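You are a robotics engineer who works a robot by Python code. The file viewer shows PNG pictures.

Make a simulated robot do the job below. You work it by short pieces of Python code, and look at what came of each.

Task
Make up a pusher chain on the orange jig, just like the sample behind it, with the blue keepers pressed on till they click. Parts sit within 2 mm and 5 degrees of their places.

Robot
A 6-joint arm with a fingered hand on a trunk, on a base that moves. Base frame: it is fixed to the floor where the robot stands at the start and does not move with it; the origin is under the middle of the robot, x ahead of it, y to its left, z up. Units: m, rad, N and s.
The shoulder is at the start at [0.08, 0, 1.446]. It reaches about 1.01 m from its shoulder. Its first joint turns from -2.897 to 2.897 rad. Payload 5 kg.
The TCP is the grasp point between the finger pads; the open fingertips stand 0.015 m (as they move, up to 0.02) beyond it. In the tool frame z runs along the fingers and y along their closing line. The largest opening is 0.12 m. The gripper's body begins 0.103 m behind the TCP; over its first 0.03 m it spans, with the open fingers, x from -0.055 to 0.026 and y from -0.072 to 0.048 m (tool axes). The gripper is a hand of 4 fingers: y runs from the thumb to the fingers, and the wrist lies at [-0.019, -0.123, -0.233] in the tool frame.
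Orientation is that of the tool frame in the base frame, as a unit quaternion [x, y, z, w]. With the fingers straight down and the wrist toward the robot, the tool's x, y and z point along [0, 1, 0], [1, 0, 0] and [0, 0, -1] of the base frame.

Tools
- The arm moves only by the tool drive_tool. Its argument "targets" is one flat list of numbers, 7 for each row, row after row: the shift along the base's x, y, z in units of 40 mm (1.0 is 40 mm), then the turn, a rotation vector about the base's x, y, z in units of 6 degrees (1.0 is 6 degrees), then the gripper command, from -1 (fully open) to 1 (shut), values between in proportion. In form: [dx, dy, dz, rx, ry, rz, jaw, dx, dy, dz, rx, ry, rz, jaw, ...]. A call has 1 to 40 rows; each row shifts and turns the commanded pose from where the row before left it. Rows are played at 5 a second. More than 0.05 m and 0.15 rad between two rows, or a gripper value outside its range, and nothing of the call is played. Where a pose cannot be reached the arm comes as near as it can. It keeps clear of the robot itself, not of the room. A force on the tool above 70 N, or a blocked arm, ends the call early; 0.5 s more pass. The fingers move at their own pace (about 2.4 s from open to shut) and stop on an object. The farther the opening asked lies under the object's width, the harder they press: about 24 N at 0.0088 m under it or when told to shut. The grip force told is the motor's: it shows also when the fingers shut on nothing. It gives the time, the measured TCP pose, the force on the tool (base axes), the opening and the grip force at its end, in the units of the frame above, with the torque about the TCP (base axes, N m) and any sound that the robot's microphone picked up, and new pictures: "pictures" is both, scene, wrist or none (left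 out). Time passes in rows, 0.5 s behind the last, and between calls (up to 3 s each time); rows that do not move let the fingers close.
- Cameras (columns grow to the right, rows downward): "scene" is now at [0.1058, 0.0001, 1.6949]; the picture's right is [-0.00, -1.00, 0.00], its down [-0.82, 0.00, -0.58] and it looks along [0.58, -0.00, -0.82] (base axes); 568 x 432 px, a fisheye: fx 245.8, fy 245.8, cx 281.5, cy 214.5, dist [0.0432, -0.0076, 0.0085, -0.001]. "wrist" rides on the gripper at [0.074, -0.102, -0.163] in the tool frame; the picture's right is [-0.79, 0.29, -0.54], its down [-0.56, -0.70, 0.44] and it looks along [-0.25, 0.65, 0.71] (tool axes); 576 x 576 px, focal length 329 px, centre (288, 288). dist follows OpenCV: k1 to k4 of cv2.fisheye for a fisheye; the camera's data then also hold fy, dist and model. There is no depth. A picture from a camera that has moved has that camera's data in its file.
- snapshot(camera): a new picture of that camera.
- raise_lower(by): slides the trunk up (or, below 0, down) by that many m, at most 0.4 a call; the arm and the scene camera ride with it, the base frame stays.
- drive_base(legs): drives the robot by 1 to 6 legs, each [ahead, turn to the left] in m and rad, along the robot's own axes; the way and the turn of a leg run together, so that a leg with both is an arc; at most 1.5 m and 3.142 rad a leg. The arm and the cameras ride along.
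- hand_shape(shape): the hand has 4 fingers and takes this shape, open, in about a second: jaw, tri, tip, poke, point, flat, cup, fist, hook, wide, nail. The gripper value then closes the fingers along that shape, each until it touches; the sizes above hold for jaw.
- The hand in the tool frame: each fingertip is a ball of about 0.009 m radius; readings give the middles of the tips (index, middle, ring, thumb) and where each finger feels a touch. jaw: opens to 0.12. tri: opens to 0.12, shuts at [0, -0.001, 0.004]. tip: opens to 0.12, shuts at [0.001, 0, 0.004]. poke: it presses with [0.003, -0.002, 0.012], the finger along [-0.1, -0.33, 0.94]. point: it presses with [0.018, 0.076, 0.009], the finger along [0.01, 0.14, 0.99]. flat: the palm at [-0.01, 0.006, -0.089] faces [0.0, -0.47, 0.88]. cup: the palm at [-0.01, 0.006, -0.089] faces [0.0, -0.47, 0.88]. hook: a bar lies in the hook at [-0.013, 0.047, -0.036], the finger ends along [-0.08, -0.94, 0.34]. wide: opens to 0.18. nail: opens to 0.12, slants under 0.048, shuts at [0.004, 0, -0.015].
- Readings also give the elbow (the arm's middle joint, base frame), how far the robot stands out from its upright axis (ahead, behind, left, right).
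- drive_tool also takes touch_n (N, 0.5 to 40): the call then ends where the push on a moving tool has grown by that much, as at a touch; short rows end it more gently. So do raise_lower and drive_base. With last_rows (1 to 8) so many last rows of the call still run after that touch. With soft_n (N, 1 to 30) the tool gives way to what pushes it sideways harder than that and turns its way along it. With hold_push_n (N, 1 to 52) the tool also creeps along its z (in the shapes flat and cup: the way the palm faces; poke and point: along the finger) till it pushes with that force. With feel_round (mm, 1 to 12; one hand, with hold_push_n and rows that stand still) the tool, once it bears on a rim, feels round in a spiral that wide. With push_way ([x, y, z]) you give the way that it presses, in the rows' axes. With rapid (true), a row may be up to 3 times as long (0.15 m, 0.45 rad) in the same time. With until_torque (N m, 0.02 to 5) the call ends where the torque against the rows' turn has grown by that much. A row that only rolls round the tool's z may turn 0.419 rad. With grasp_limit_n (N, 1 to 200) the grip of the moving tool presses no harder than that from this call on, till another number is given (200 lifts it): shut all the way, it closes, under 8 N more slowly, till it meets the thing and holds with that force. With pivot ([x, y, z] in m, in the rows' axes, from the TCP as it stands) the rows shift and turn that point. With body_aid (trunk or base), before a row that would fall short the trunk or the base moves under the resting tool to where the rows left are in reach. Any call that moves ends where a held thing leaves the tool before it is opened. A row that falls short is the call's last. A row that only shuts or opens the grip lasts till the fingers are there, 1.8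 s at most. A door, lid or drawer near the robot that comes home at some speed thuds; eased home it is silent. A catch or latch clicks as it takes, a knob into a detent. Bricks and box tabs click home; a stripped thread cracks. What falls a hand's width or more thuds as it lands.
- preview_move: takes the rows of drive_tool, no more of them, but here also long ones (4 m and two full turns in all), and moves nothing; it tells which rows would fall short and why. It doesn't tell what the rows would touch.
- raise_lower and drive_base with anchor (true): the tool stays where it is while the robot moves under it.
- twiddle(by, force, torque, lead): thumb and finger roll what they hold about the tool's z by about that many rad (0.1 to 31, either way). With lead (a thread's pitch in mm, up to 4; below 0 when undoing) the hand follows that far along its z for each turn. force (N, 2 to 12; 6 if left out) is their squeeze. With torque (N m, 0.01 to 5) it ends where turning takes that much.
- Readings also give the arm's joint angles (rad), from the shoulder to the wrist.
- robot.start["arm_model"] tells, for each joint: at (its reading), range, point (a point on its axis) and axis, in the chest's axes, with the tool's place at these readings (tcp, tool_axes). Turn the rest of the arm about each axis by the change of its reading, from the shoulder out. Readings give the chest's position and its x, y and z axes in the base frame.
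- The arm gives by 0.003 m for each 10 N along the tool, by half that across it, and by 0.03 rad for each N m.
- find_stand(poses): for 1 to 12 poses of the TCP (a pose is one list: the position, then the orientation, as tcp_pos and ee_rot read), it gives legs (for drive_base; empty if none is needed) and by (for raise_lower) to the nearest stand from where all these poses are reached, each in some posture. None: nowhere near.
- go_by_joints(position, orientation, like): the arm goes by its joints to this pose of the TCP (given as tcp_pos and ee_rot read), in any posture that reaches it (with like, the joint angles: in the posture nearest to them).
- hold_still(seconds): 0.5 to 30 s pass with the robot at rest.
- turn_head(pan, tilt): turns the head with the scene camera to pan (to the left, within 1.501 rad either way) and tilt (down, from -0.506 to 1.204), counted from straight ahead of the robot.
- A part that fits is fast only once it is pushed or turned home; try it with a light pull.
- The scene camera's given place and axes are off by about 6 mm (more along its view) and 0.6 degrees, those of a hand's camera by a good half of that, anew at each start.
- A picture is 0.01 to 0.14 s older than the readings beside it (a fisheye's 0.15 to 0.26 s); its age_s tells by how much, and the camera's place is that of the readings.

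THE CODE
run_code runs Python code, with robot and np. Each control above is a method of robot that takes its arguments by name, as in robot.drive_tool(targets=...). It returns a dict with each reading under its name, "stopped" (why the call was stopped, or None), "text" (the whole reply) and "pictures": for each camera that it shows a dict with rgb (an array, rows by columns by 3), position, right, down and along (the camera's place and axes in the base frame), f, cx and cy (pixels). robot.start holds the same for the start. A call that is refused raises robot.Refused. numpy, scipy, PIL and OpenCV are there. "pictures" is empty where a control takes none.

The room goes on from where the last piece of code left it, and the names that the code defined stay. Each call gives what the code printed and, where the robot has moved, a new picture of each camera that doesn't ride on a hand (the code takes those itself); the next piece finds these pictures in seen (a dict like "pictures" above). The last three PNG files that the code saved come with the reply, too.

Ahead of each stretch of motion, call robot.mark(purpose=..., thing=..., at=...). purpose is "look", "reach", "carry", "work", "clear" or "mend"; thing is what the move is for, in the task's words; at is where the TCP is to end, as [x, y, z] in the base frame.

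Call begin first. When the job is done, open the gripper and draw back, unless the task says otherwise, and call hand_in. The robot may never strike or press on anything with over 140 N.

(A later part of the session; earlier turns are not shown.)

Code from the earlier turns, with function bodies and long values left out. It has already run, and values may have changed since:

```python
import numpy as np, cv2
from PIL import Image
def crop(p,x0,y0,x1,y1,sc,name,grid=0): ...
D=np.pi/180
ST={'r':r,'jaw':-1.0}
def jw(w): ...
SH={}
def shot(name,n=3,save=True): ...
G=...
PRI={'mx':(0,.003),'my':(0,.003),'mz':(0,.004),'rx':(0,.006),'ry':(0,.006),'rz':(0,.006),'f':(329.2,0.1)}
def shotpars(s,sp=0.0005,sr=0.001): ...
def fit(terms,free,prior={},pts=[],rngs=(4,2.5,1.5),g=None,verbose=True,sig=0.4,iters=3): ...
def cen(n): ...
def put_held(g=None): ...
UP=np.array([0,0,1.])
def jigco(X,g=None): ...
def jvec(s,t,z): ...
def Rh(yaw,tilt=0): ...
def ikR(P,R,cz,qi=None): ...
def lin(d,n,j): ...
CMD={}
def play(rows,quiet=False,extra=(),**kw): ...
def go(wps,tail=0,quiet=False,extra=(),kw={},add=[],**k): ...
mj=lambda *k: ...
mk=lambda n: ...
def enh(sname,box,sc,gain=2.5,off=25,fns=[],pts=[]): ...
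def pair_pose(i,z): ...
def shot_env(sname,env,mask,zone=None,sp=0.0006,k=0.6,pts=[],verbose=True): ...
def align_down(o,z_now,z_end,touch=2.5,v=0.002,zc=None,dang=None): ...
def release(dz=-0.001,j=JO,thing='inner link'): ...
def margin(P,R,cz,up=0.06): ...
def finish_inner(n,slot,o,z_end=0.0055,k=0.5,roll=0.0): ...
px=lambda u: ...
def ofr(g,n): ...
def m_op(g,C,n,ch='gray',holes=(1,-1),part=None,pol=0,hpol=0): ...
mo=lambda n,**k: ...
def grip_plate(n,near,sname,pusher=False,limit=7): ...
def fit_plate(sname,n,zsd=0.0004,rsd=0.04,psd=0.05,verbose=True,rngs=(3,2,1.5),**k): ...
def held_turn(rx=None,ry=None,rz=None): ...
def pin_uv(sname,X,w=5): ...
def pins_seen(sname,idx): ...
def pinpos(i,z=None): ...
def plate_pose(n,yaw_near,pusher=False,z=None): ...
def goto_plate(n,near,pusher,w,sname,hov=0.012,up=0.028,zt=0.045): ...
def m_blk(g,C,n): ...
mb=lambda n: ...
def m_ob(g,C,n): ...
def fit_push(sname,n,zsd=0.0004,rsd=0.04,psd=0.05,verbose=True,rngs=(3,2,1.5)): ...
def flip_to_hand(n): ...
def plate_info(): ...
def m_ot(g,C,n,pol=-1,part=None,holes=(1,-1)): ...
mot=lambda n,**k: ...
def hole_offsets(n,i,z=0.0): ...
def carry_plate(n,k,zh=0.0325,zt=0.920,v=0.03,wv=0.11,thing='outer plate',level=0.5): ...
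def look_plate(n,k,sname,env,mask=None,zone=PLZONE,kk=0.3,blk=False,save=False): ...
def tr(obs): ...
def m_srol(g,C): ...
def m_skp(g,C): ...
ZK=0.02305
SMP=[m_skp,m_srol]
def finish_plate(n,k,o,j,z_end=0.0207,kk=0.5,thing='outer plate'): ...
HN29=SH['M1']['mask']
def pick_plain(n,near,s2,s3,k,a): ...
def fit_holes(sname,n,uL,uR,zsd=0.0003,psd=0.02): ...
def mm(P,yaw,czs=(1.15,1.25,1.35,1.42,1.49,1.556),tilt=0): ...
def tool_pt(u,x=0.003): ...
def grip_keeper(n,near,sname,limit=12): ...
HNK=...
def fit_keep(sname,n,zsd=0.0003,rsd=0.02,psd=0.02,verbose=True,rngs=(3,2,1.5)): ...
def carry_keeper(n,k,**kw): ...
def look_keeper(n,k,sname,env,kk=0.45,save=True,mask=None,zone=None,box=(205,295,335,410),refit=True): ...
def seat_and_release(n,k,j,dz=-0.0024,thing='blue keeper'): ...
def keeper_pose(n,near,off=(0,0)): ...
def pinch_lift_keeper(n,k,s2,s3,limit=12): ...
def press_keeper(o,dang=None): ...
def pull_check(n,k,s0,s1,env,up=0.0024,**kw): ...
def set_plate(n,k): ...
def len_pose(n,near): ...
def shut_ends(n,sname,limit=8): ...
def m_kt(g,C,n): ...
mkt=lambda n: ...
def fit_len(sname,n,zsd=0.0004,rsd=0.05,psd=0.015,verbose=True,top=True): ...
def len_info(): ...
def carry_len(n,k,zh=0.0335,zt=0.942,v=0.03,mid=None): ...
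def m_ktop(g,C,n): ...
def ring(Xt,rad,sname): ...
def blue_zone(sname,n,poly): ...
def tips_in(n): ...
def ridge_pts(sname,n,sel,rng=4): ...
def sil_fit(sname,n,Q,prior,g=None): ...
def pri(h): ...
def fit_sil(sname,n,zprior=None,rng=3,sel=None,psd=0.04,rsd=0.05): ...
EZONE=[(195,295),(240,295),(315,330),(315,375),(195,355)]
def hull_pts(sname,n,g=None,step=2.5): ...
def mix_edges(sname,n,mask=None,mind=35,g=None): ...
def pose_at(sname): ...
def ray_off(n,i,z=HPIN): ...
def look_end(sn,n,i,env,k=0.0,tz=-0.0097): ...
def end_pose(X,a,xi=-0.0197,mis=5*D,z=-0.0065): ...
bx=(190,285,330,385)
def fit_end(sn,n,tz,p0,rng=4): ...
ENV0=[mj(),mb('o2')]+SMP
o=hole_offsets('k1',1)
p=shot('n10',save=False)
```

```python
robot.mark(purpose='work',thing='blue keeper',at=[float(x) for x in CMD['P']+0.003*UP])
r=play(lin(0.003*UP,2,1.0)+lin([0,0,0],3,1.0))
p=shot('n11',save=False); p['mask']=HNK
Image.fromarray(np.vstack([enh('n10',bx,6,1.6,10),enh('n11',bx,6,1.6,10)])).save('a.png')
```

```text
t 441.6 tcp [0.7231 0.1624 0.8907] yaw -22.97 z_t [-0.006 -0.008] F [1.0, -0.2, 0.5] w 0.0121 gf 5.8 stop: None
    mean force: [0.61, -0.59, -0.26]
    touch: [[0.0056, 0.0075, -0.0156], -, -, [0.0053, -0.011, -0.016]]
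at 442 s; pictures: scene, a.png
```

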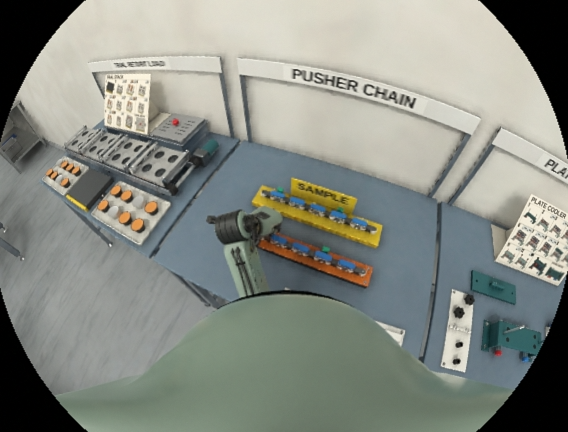

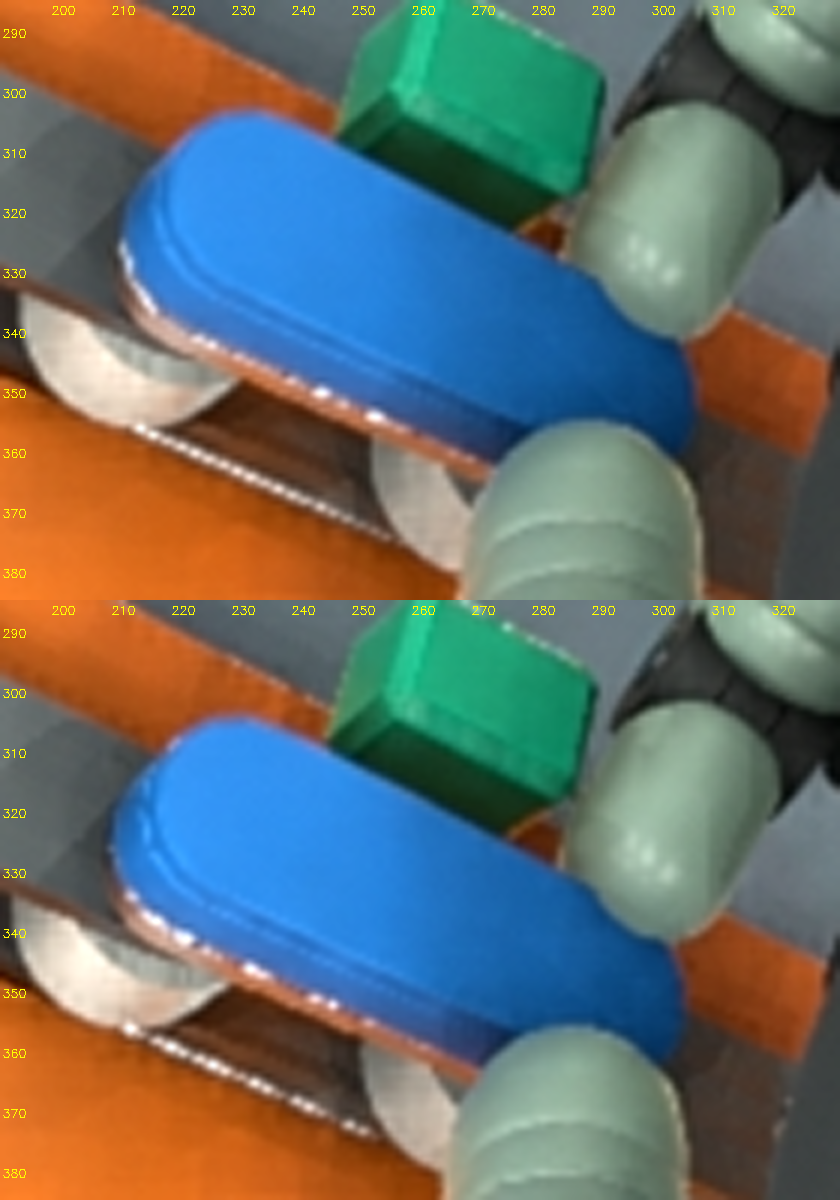

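```python
for P_,y_ in (((0.72,0.17,0.95),-23),((0.72,0.17,1.0),-23),((0.72,0.17,1.0),0),((0.70,0.25,1.0),0),((0.68,0.30,1.0),10),((0.68,0.30,1.0),25),((0.66,0.33,0.99),30),((0.68,0.25,1.0),25)):
    print(P_,y_,round(margin(np.array(P_),Rh(y_*D),1.3434,0.0),2),ikR(np.array(P_),Rh(y_*D),1.3434)[0].round(2))
r=release(-0.0012,jw(0.025),'blue keeper')
X,a_=pair_pose(1,ZK); G.update(k1x=X[0],k1y=X[1],k1z=X[2],k1a=a_,k1r=0.,k1p=0.)
p=shot('n12',save=False); p['mask']=HN29
Image.fromarray(enh('n12',(180,270,340,390),6,1.6,10,[mk('k1')])).save('a.png')
```

```text
(0.72, 0.17, 0.95) -23 0.04 [-0.37  0.13  0.    2.32 -0.55 -1.97  0.58]
(0.72, 0.17, 1.0) -23 -1 [-0.37  0.24  0.    2.38 -0.6  -2.01  0.48]
(0.72, 0.17, 1.0) 0 -1 [-0.24  0.2   0.    2.45 -0.26 -2.01  0.2 ]
(0.7, 0.25, 1.0) 0 -1 [-0.48  0.24  0.    2.38 -0.41 -2.01  0.34]
(0.68, 0.3, 1.0) 10 -1 [-0.58  0.25  0.    2.36 -0.36 -2.01  0.3 ]
(0.68, 0.3, 1.0) 25 0.02 [-0.48  0.24  0.    2.38 -0.13 -1.98  0.11]
(0.66, 0.33, 0.99) 30 0.06 [-0.56  0.22  0.    2.37 -0.12 -1.95  0.11]
(0.68, 0.25, 1.0) 25 0.0 [-0.35  0.19  0.    2.46 -0.05 -2.01  0.04]
t 443.1 tcp [0.7222 0.1623 0.8887] yaw -22.81 z_t [-0.007 -0.008] F [0.1, -0.3, -0.2] w 0.0258 gf 0.1 stop: None
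at 443 s; pictures: scene, a.png
```

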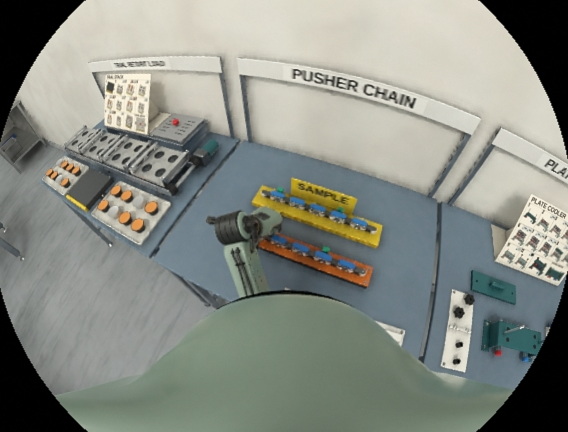

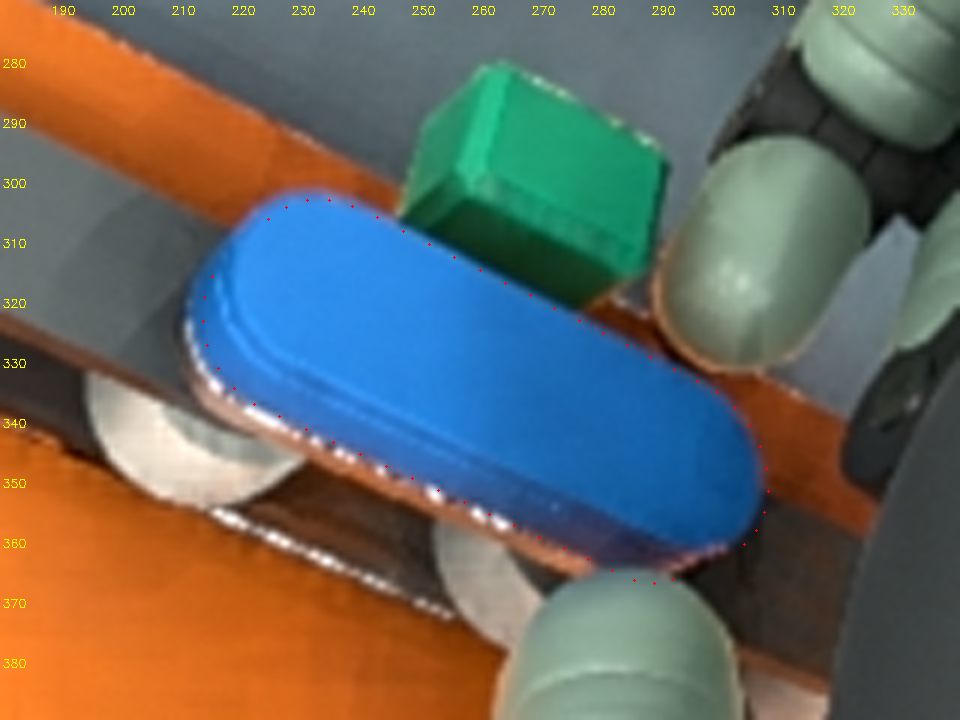

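```python
P0=CMD['P'].copy(); Pe=np.array([0.655,0.35,0.99]); Re=Rh(28*D)
robot.mark(purpose='clear',thing='blue keeper',at=[float(x) for x in Pe])
wps=[(P0+jvec(-0.0008,0,0.03),None),(P0+[-0.004,0.012,0.055],Rh(-17*D)),(np.array([0.69,0.27,0.975]),Rh(10*D)),(Pe,Re)]
print([round(margin(P_,R_ or CMD['R'],1.3434,0.0),2) for P_,R_ in [(w[0],w[1]) for w in wps[1:]]])
r=go(wps,v=0.022,wv=0.1,blend=0.012,jaw=-1.0,jaw_from=0.45,tail=4,extra=('fingertips',))
p=shot('z1')
ps=robot.snapshot(camera='scene')['pictures']['scene']
Image.fromarray(crop(ps,225,160,405,320,6,None,20)).save('a.png')
```

```text
[np.float64(0.09), np.float64(0.07), np.float64(0.06)]
t 446.8 tcp [0.6522 0.3502 0.9889] yaw 27.94 z_t [-0.004  0.   ] F [0.2, 0.2, -0.6] w 0.1118 gf 0.0 stop: None
    mean force: [-0.4, 0.39, 0.0]
    fingertips: [[0.0016, 0.0662, 0.0034], [-0.0105, -0.0041, -0.056], [-0.0311, -0.0087, -0.0647], [-0.0005, -0.0698, 0.002]]
at 448 s; pictures: scene, w.png, a.png
```

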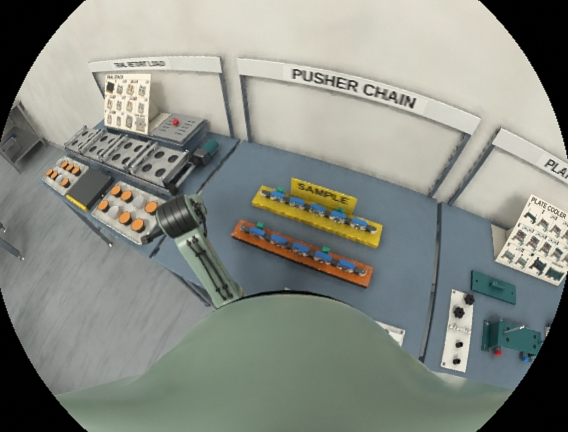

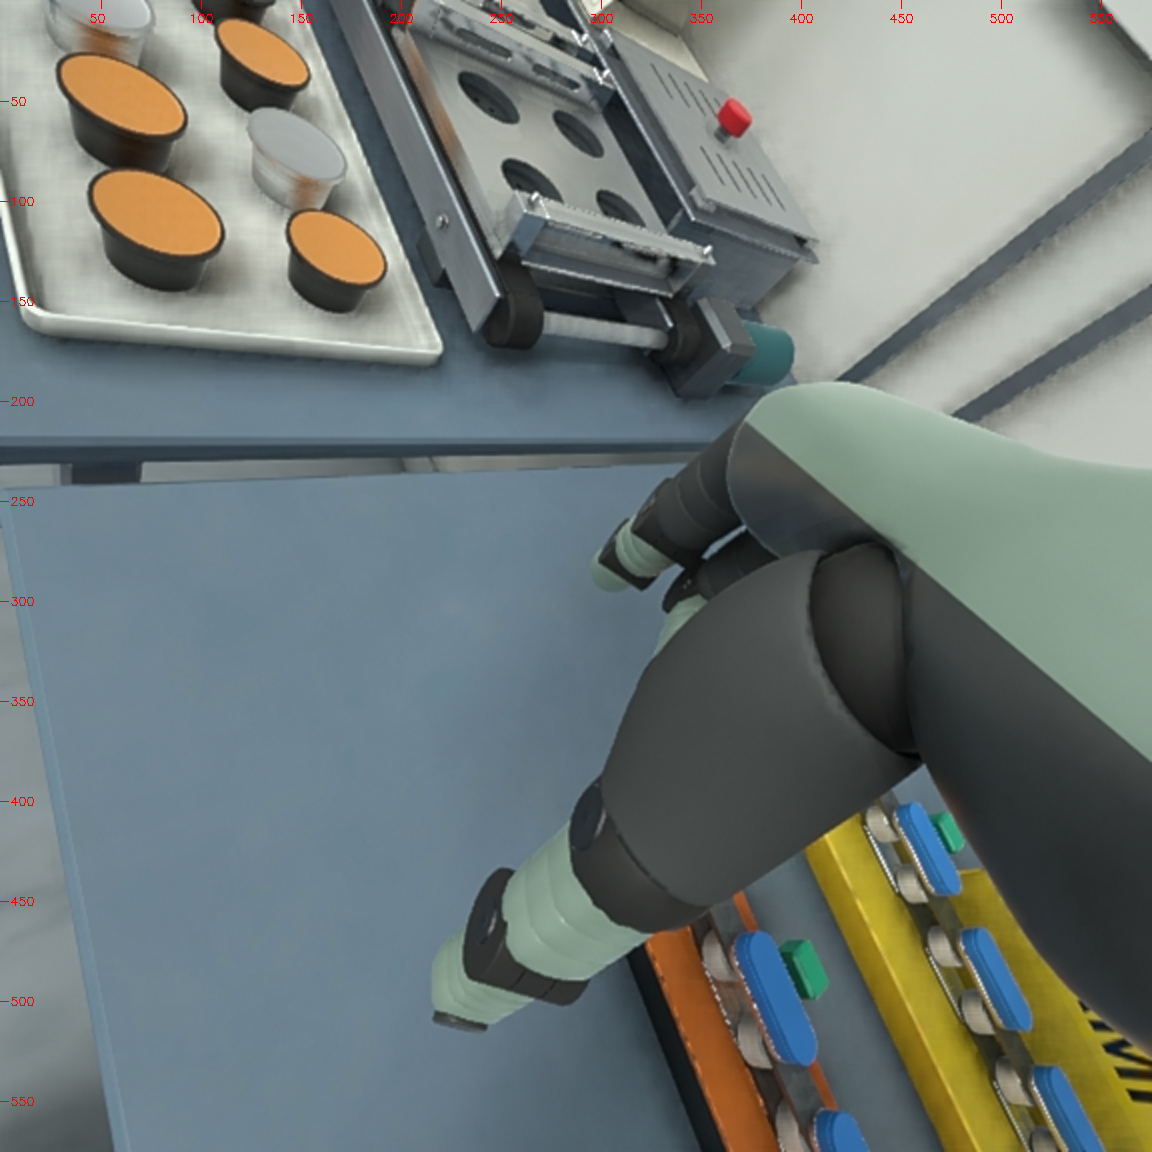

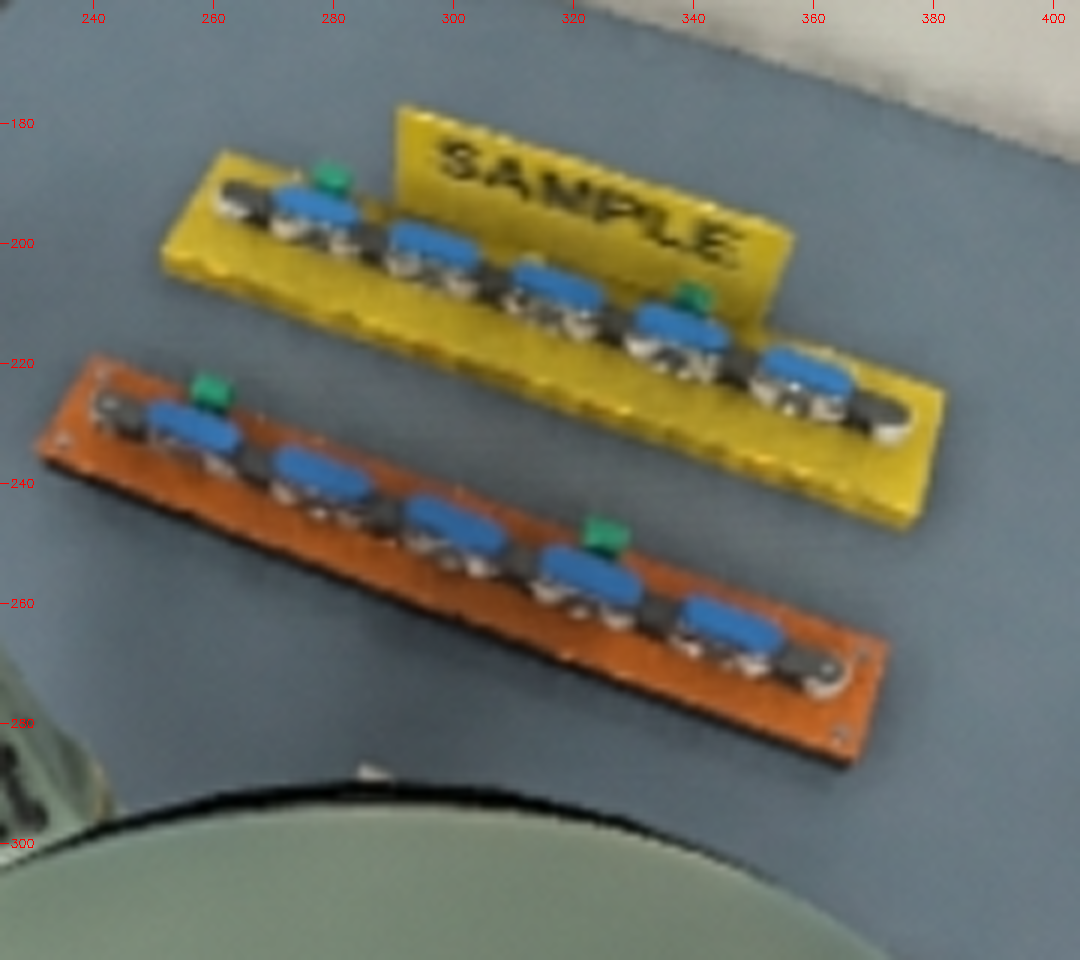

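```python
import io,contextlib
SH['n0']['mask']=HN29; SH['n12']['mask']=HN29; SH['m16']['mask']=HN29
with contextlib.redirect_stdout(io.StringIO()):
    for sn in ('n0','n12','m16'):
        fit([(sn,f) for f in [mj()]+SMP],shotpars(sn,0.0008,0.0015),PRI,rngs=(3,1.5),verbose=False)
for n,k,sns in (('k1',0,['n12']),('k3',1,['m6','m15','n0']),('k4',2,['m15','m16','n0']),('k2',3,['m16','n0']),('k5',4,['m4','m6'])):
    G[n+'z']=G['jz']+ZK
    fit([(s,mk(n)) for s in sns],[n+'x',n+'y',n+'a'],{n+'a':(G[n+'a'],0.05)},rngs=(3,2,1.5),verbose=False)
    c=jigco(cen(n))-[(2-k)*0.0762,0,ZK]; da=((G[n+'a']-G['ja']+np.pi/2)%np.pi-np.pi/2)/D
    print('keeper',k,'off (mm)',(c[:2]*1e3).round(1),'turn (deg) %.1f'%da)
Image.fromarray(enh('n0',(330,390,510,576),5,1.4,10,[mk('k3'),mk('k4'),mk('k2'),mb('o4')])).save('a.png')
```

```text
keeper 0 off (mm) [-0.2  0.2] turn (deg) 0.1
keeper 1 off (mm) [-0.6 -0.5] turn (deg) 0.3
keeper 2 off (mm) [-0.2 -0.1] turn (deg) -2.1
keeper 3 off (mm) [0.3 0.5] turn (deg) -0.4
keeper 4 off (mm) [-0.8  0.2] turn (deg) 0.5
at 448 s; pictures: a.png
```

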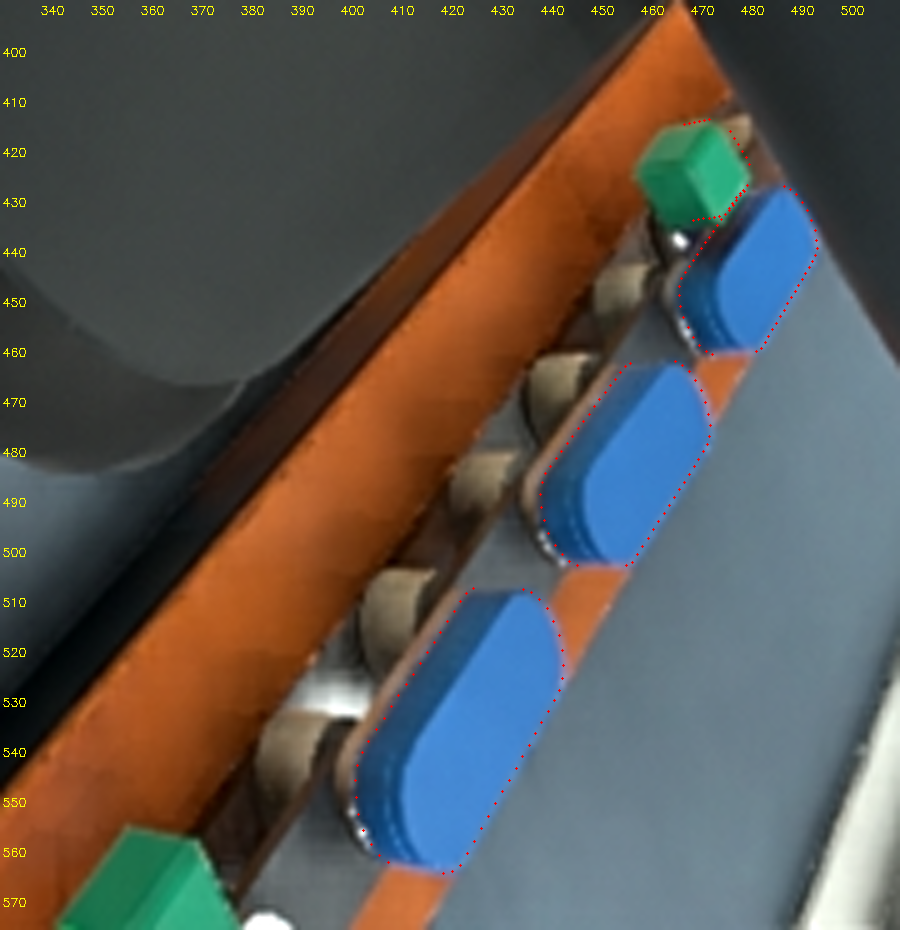

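Request:
hand_in()

```text
Handed in.
```

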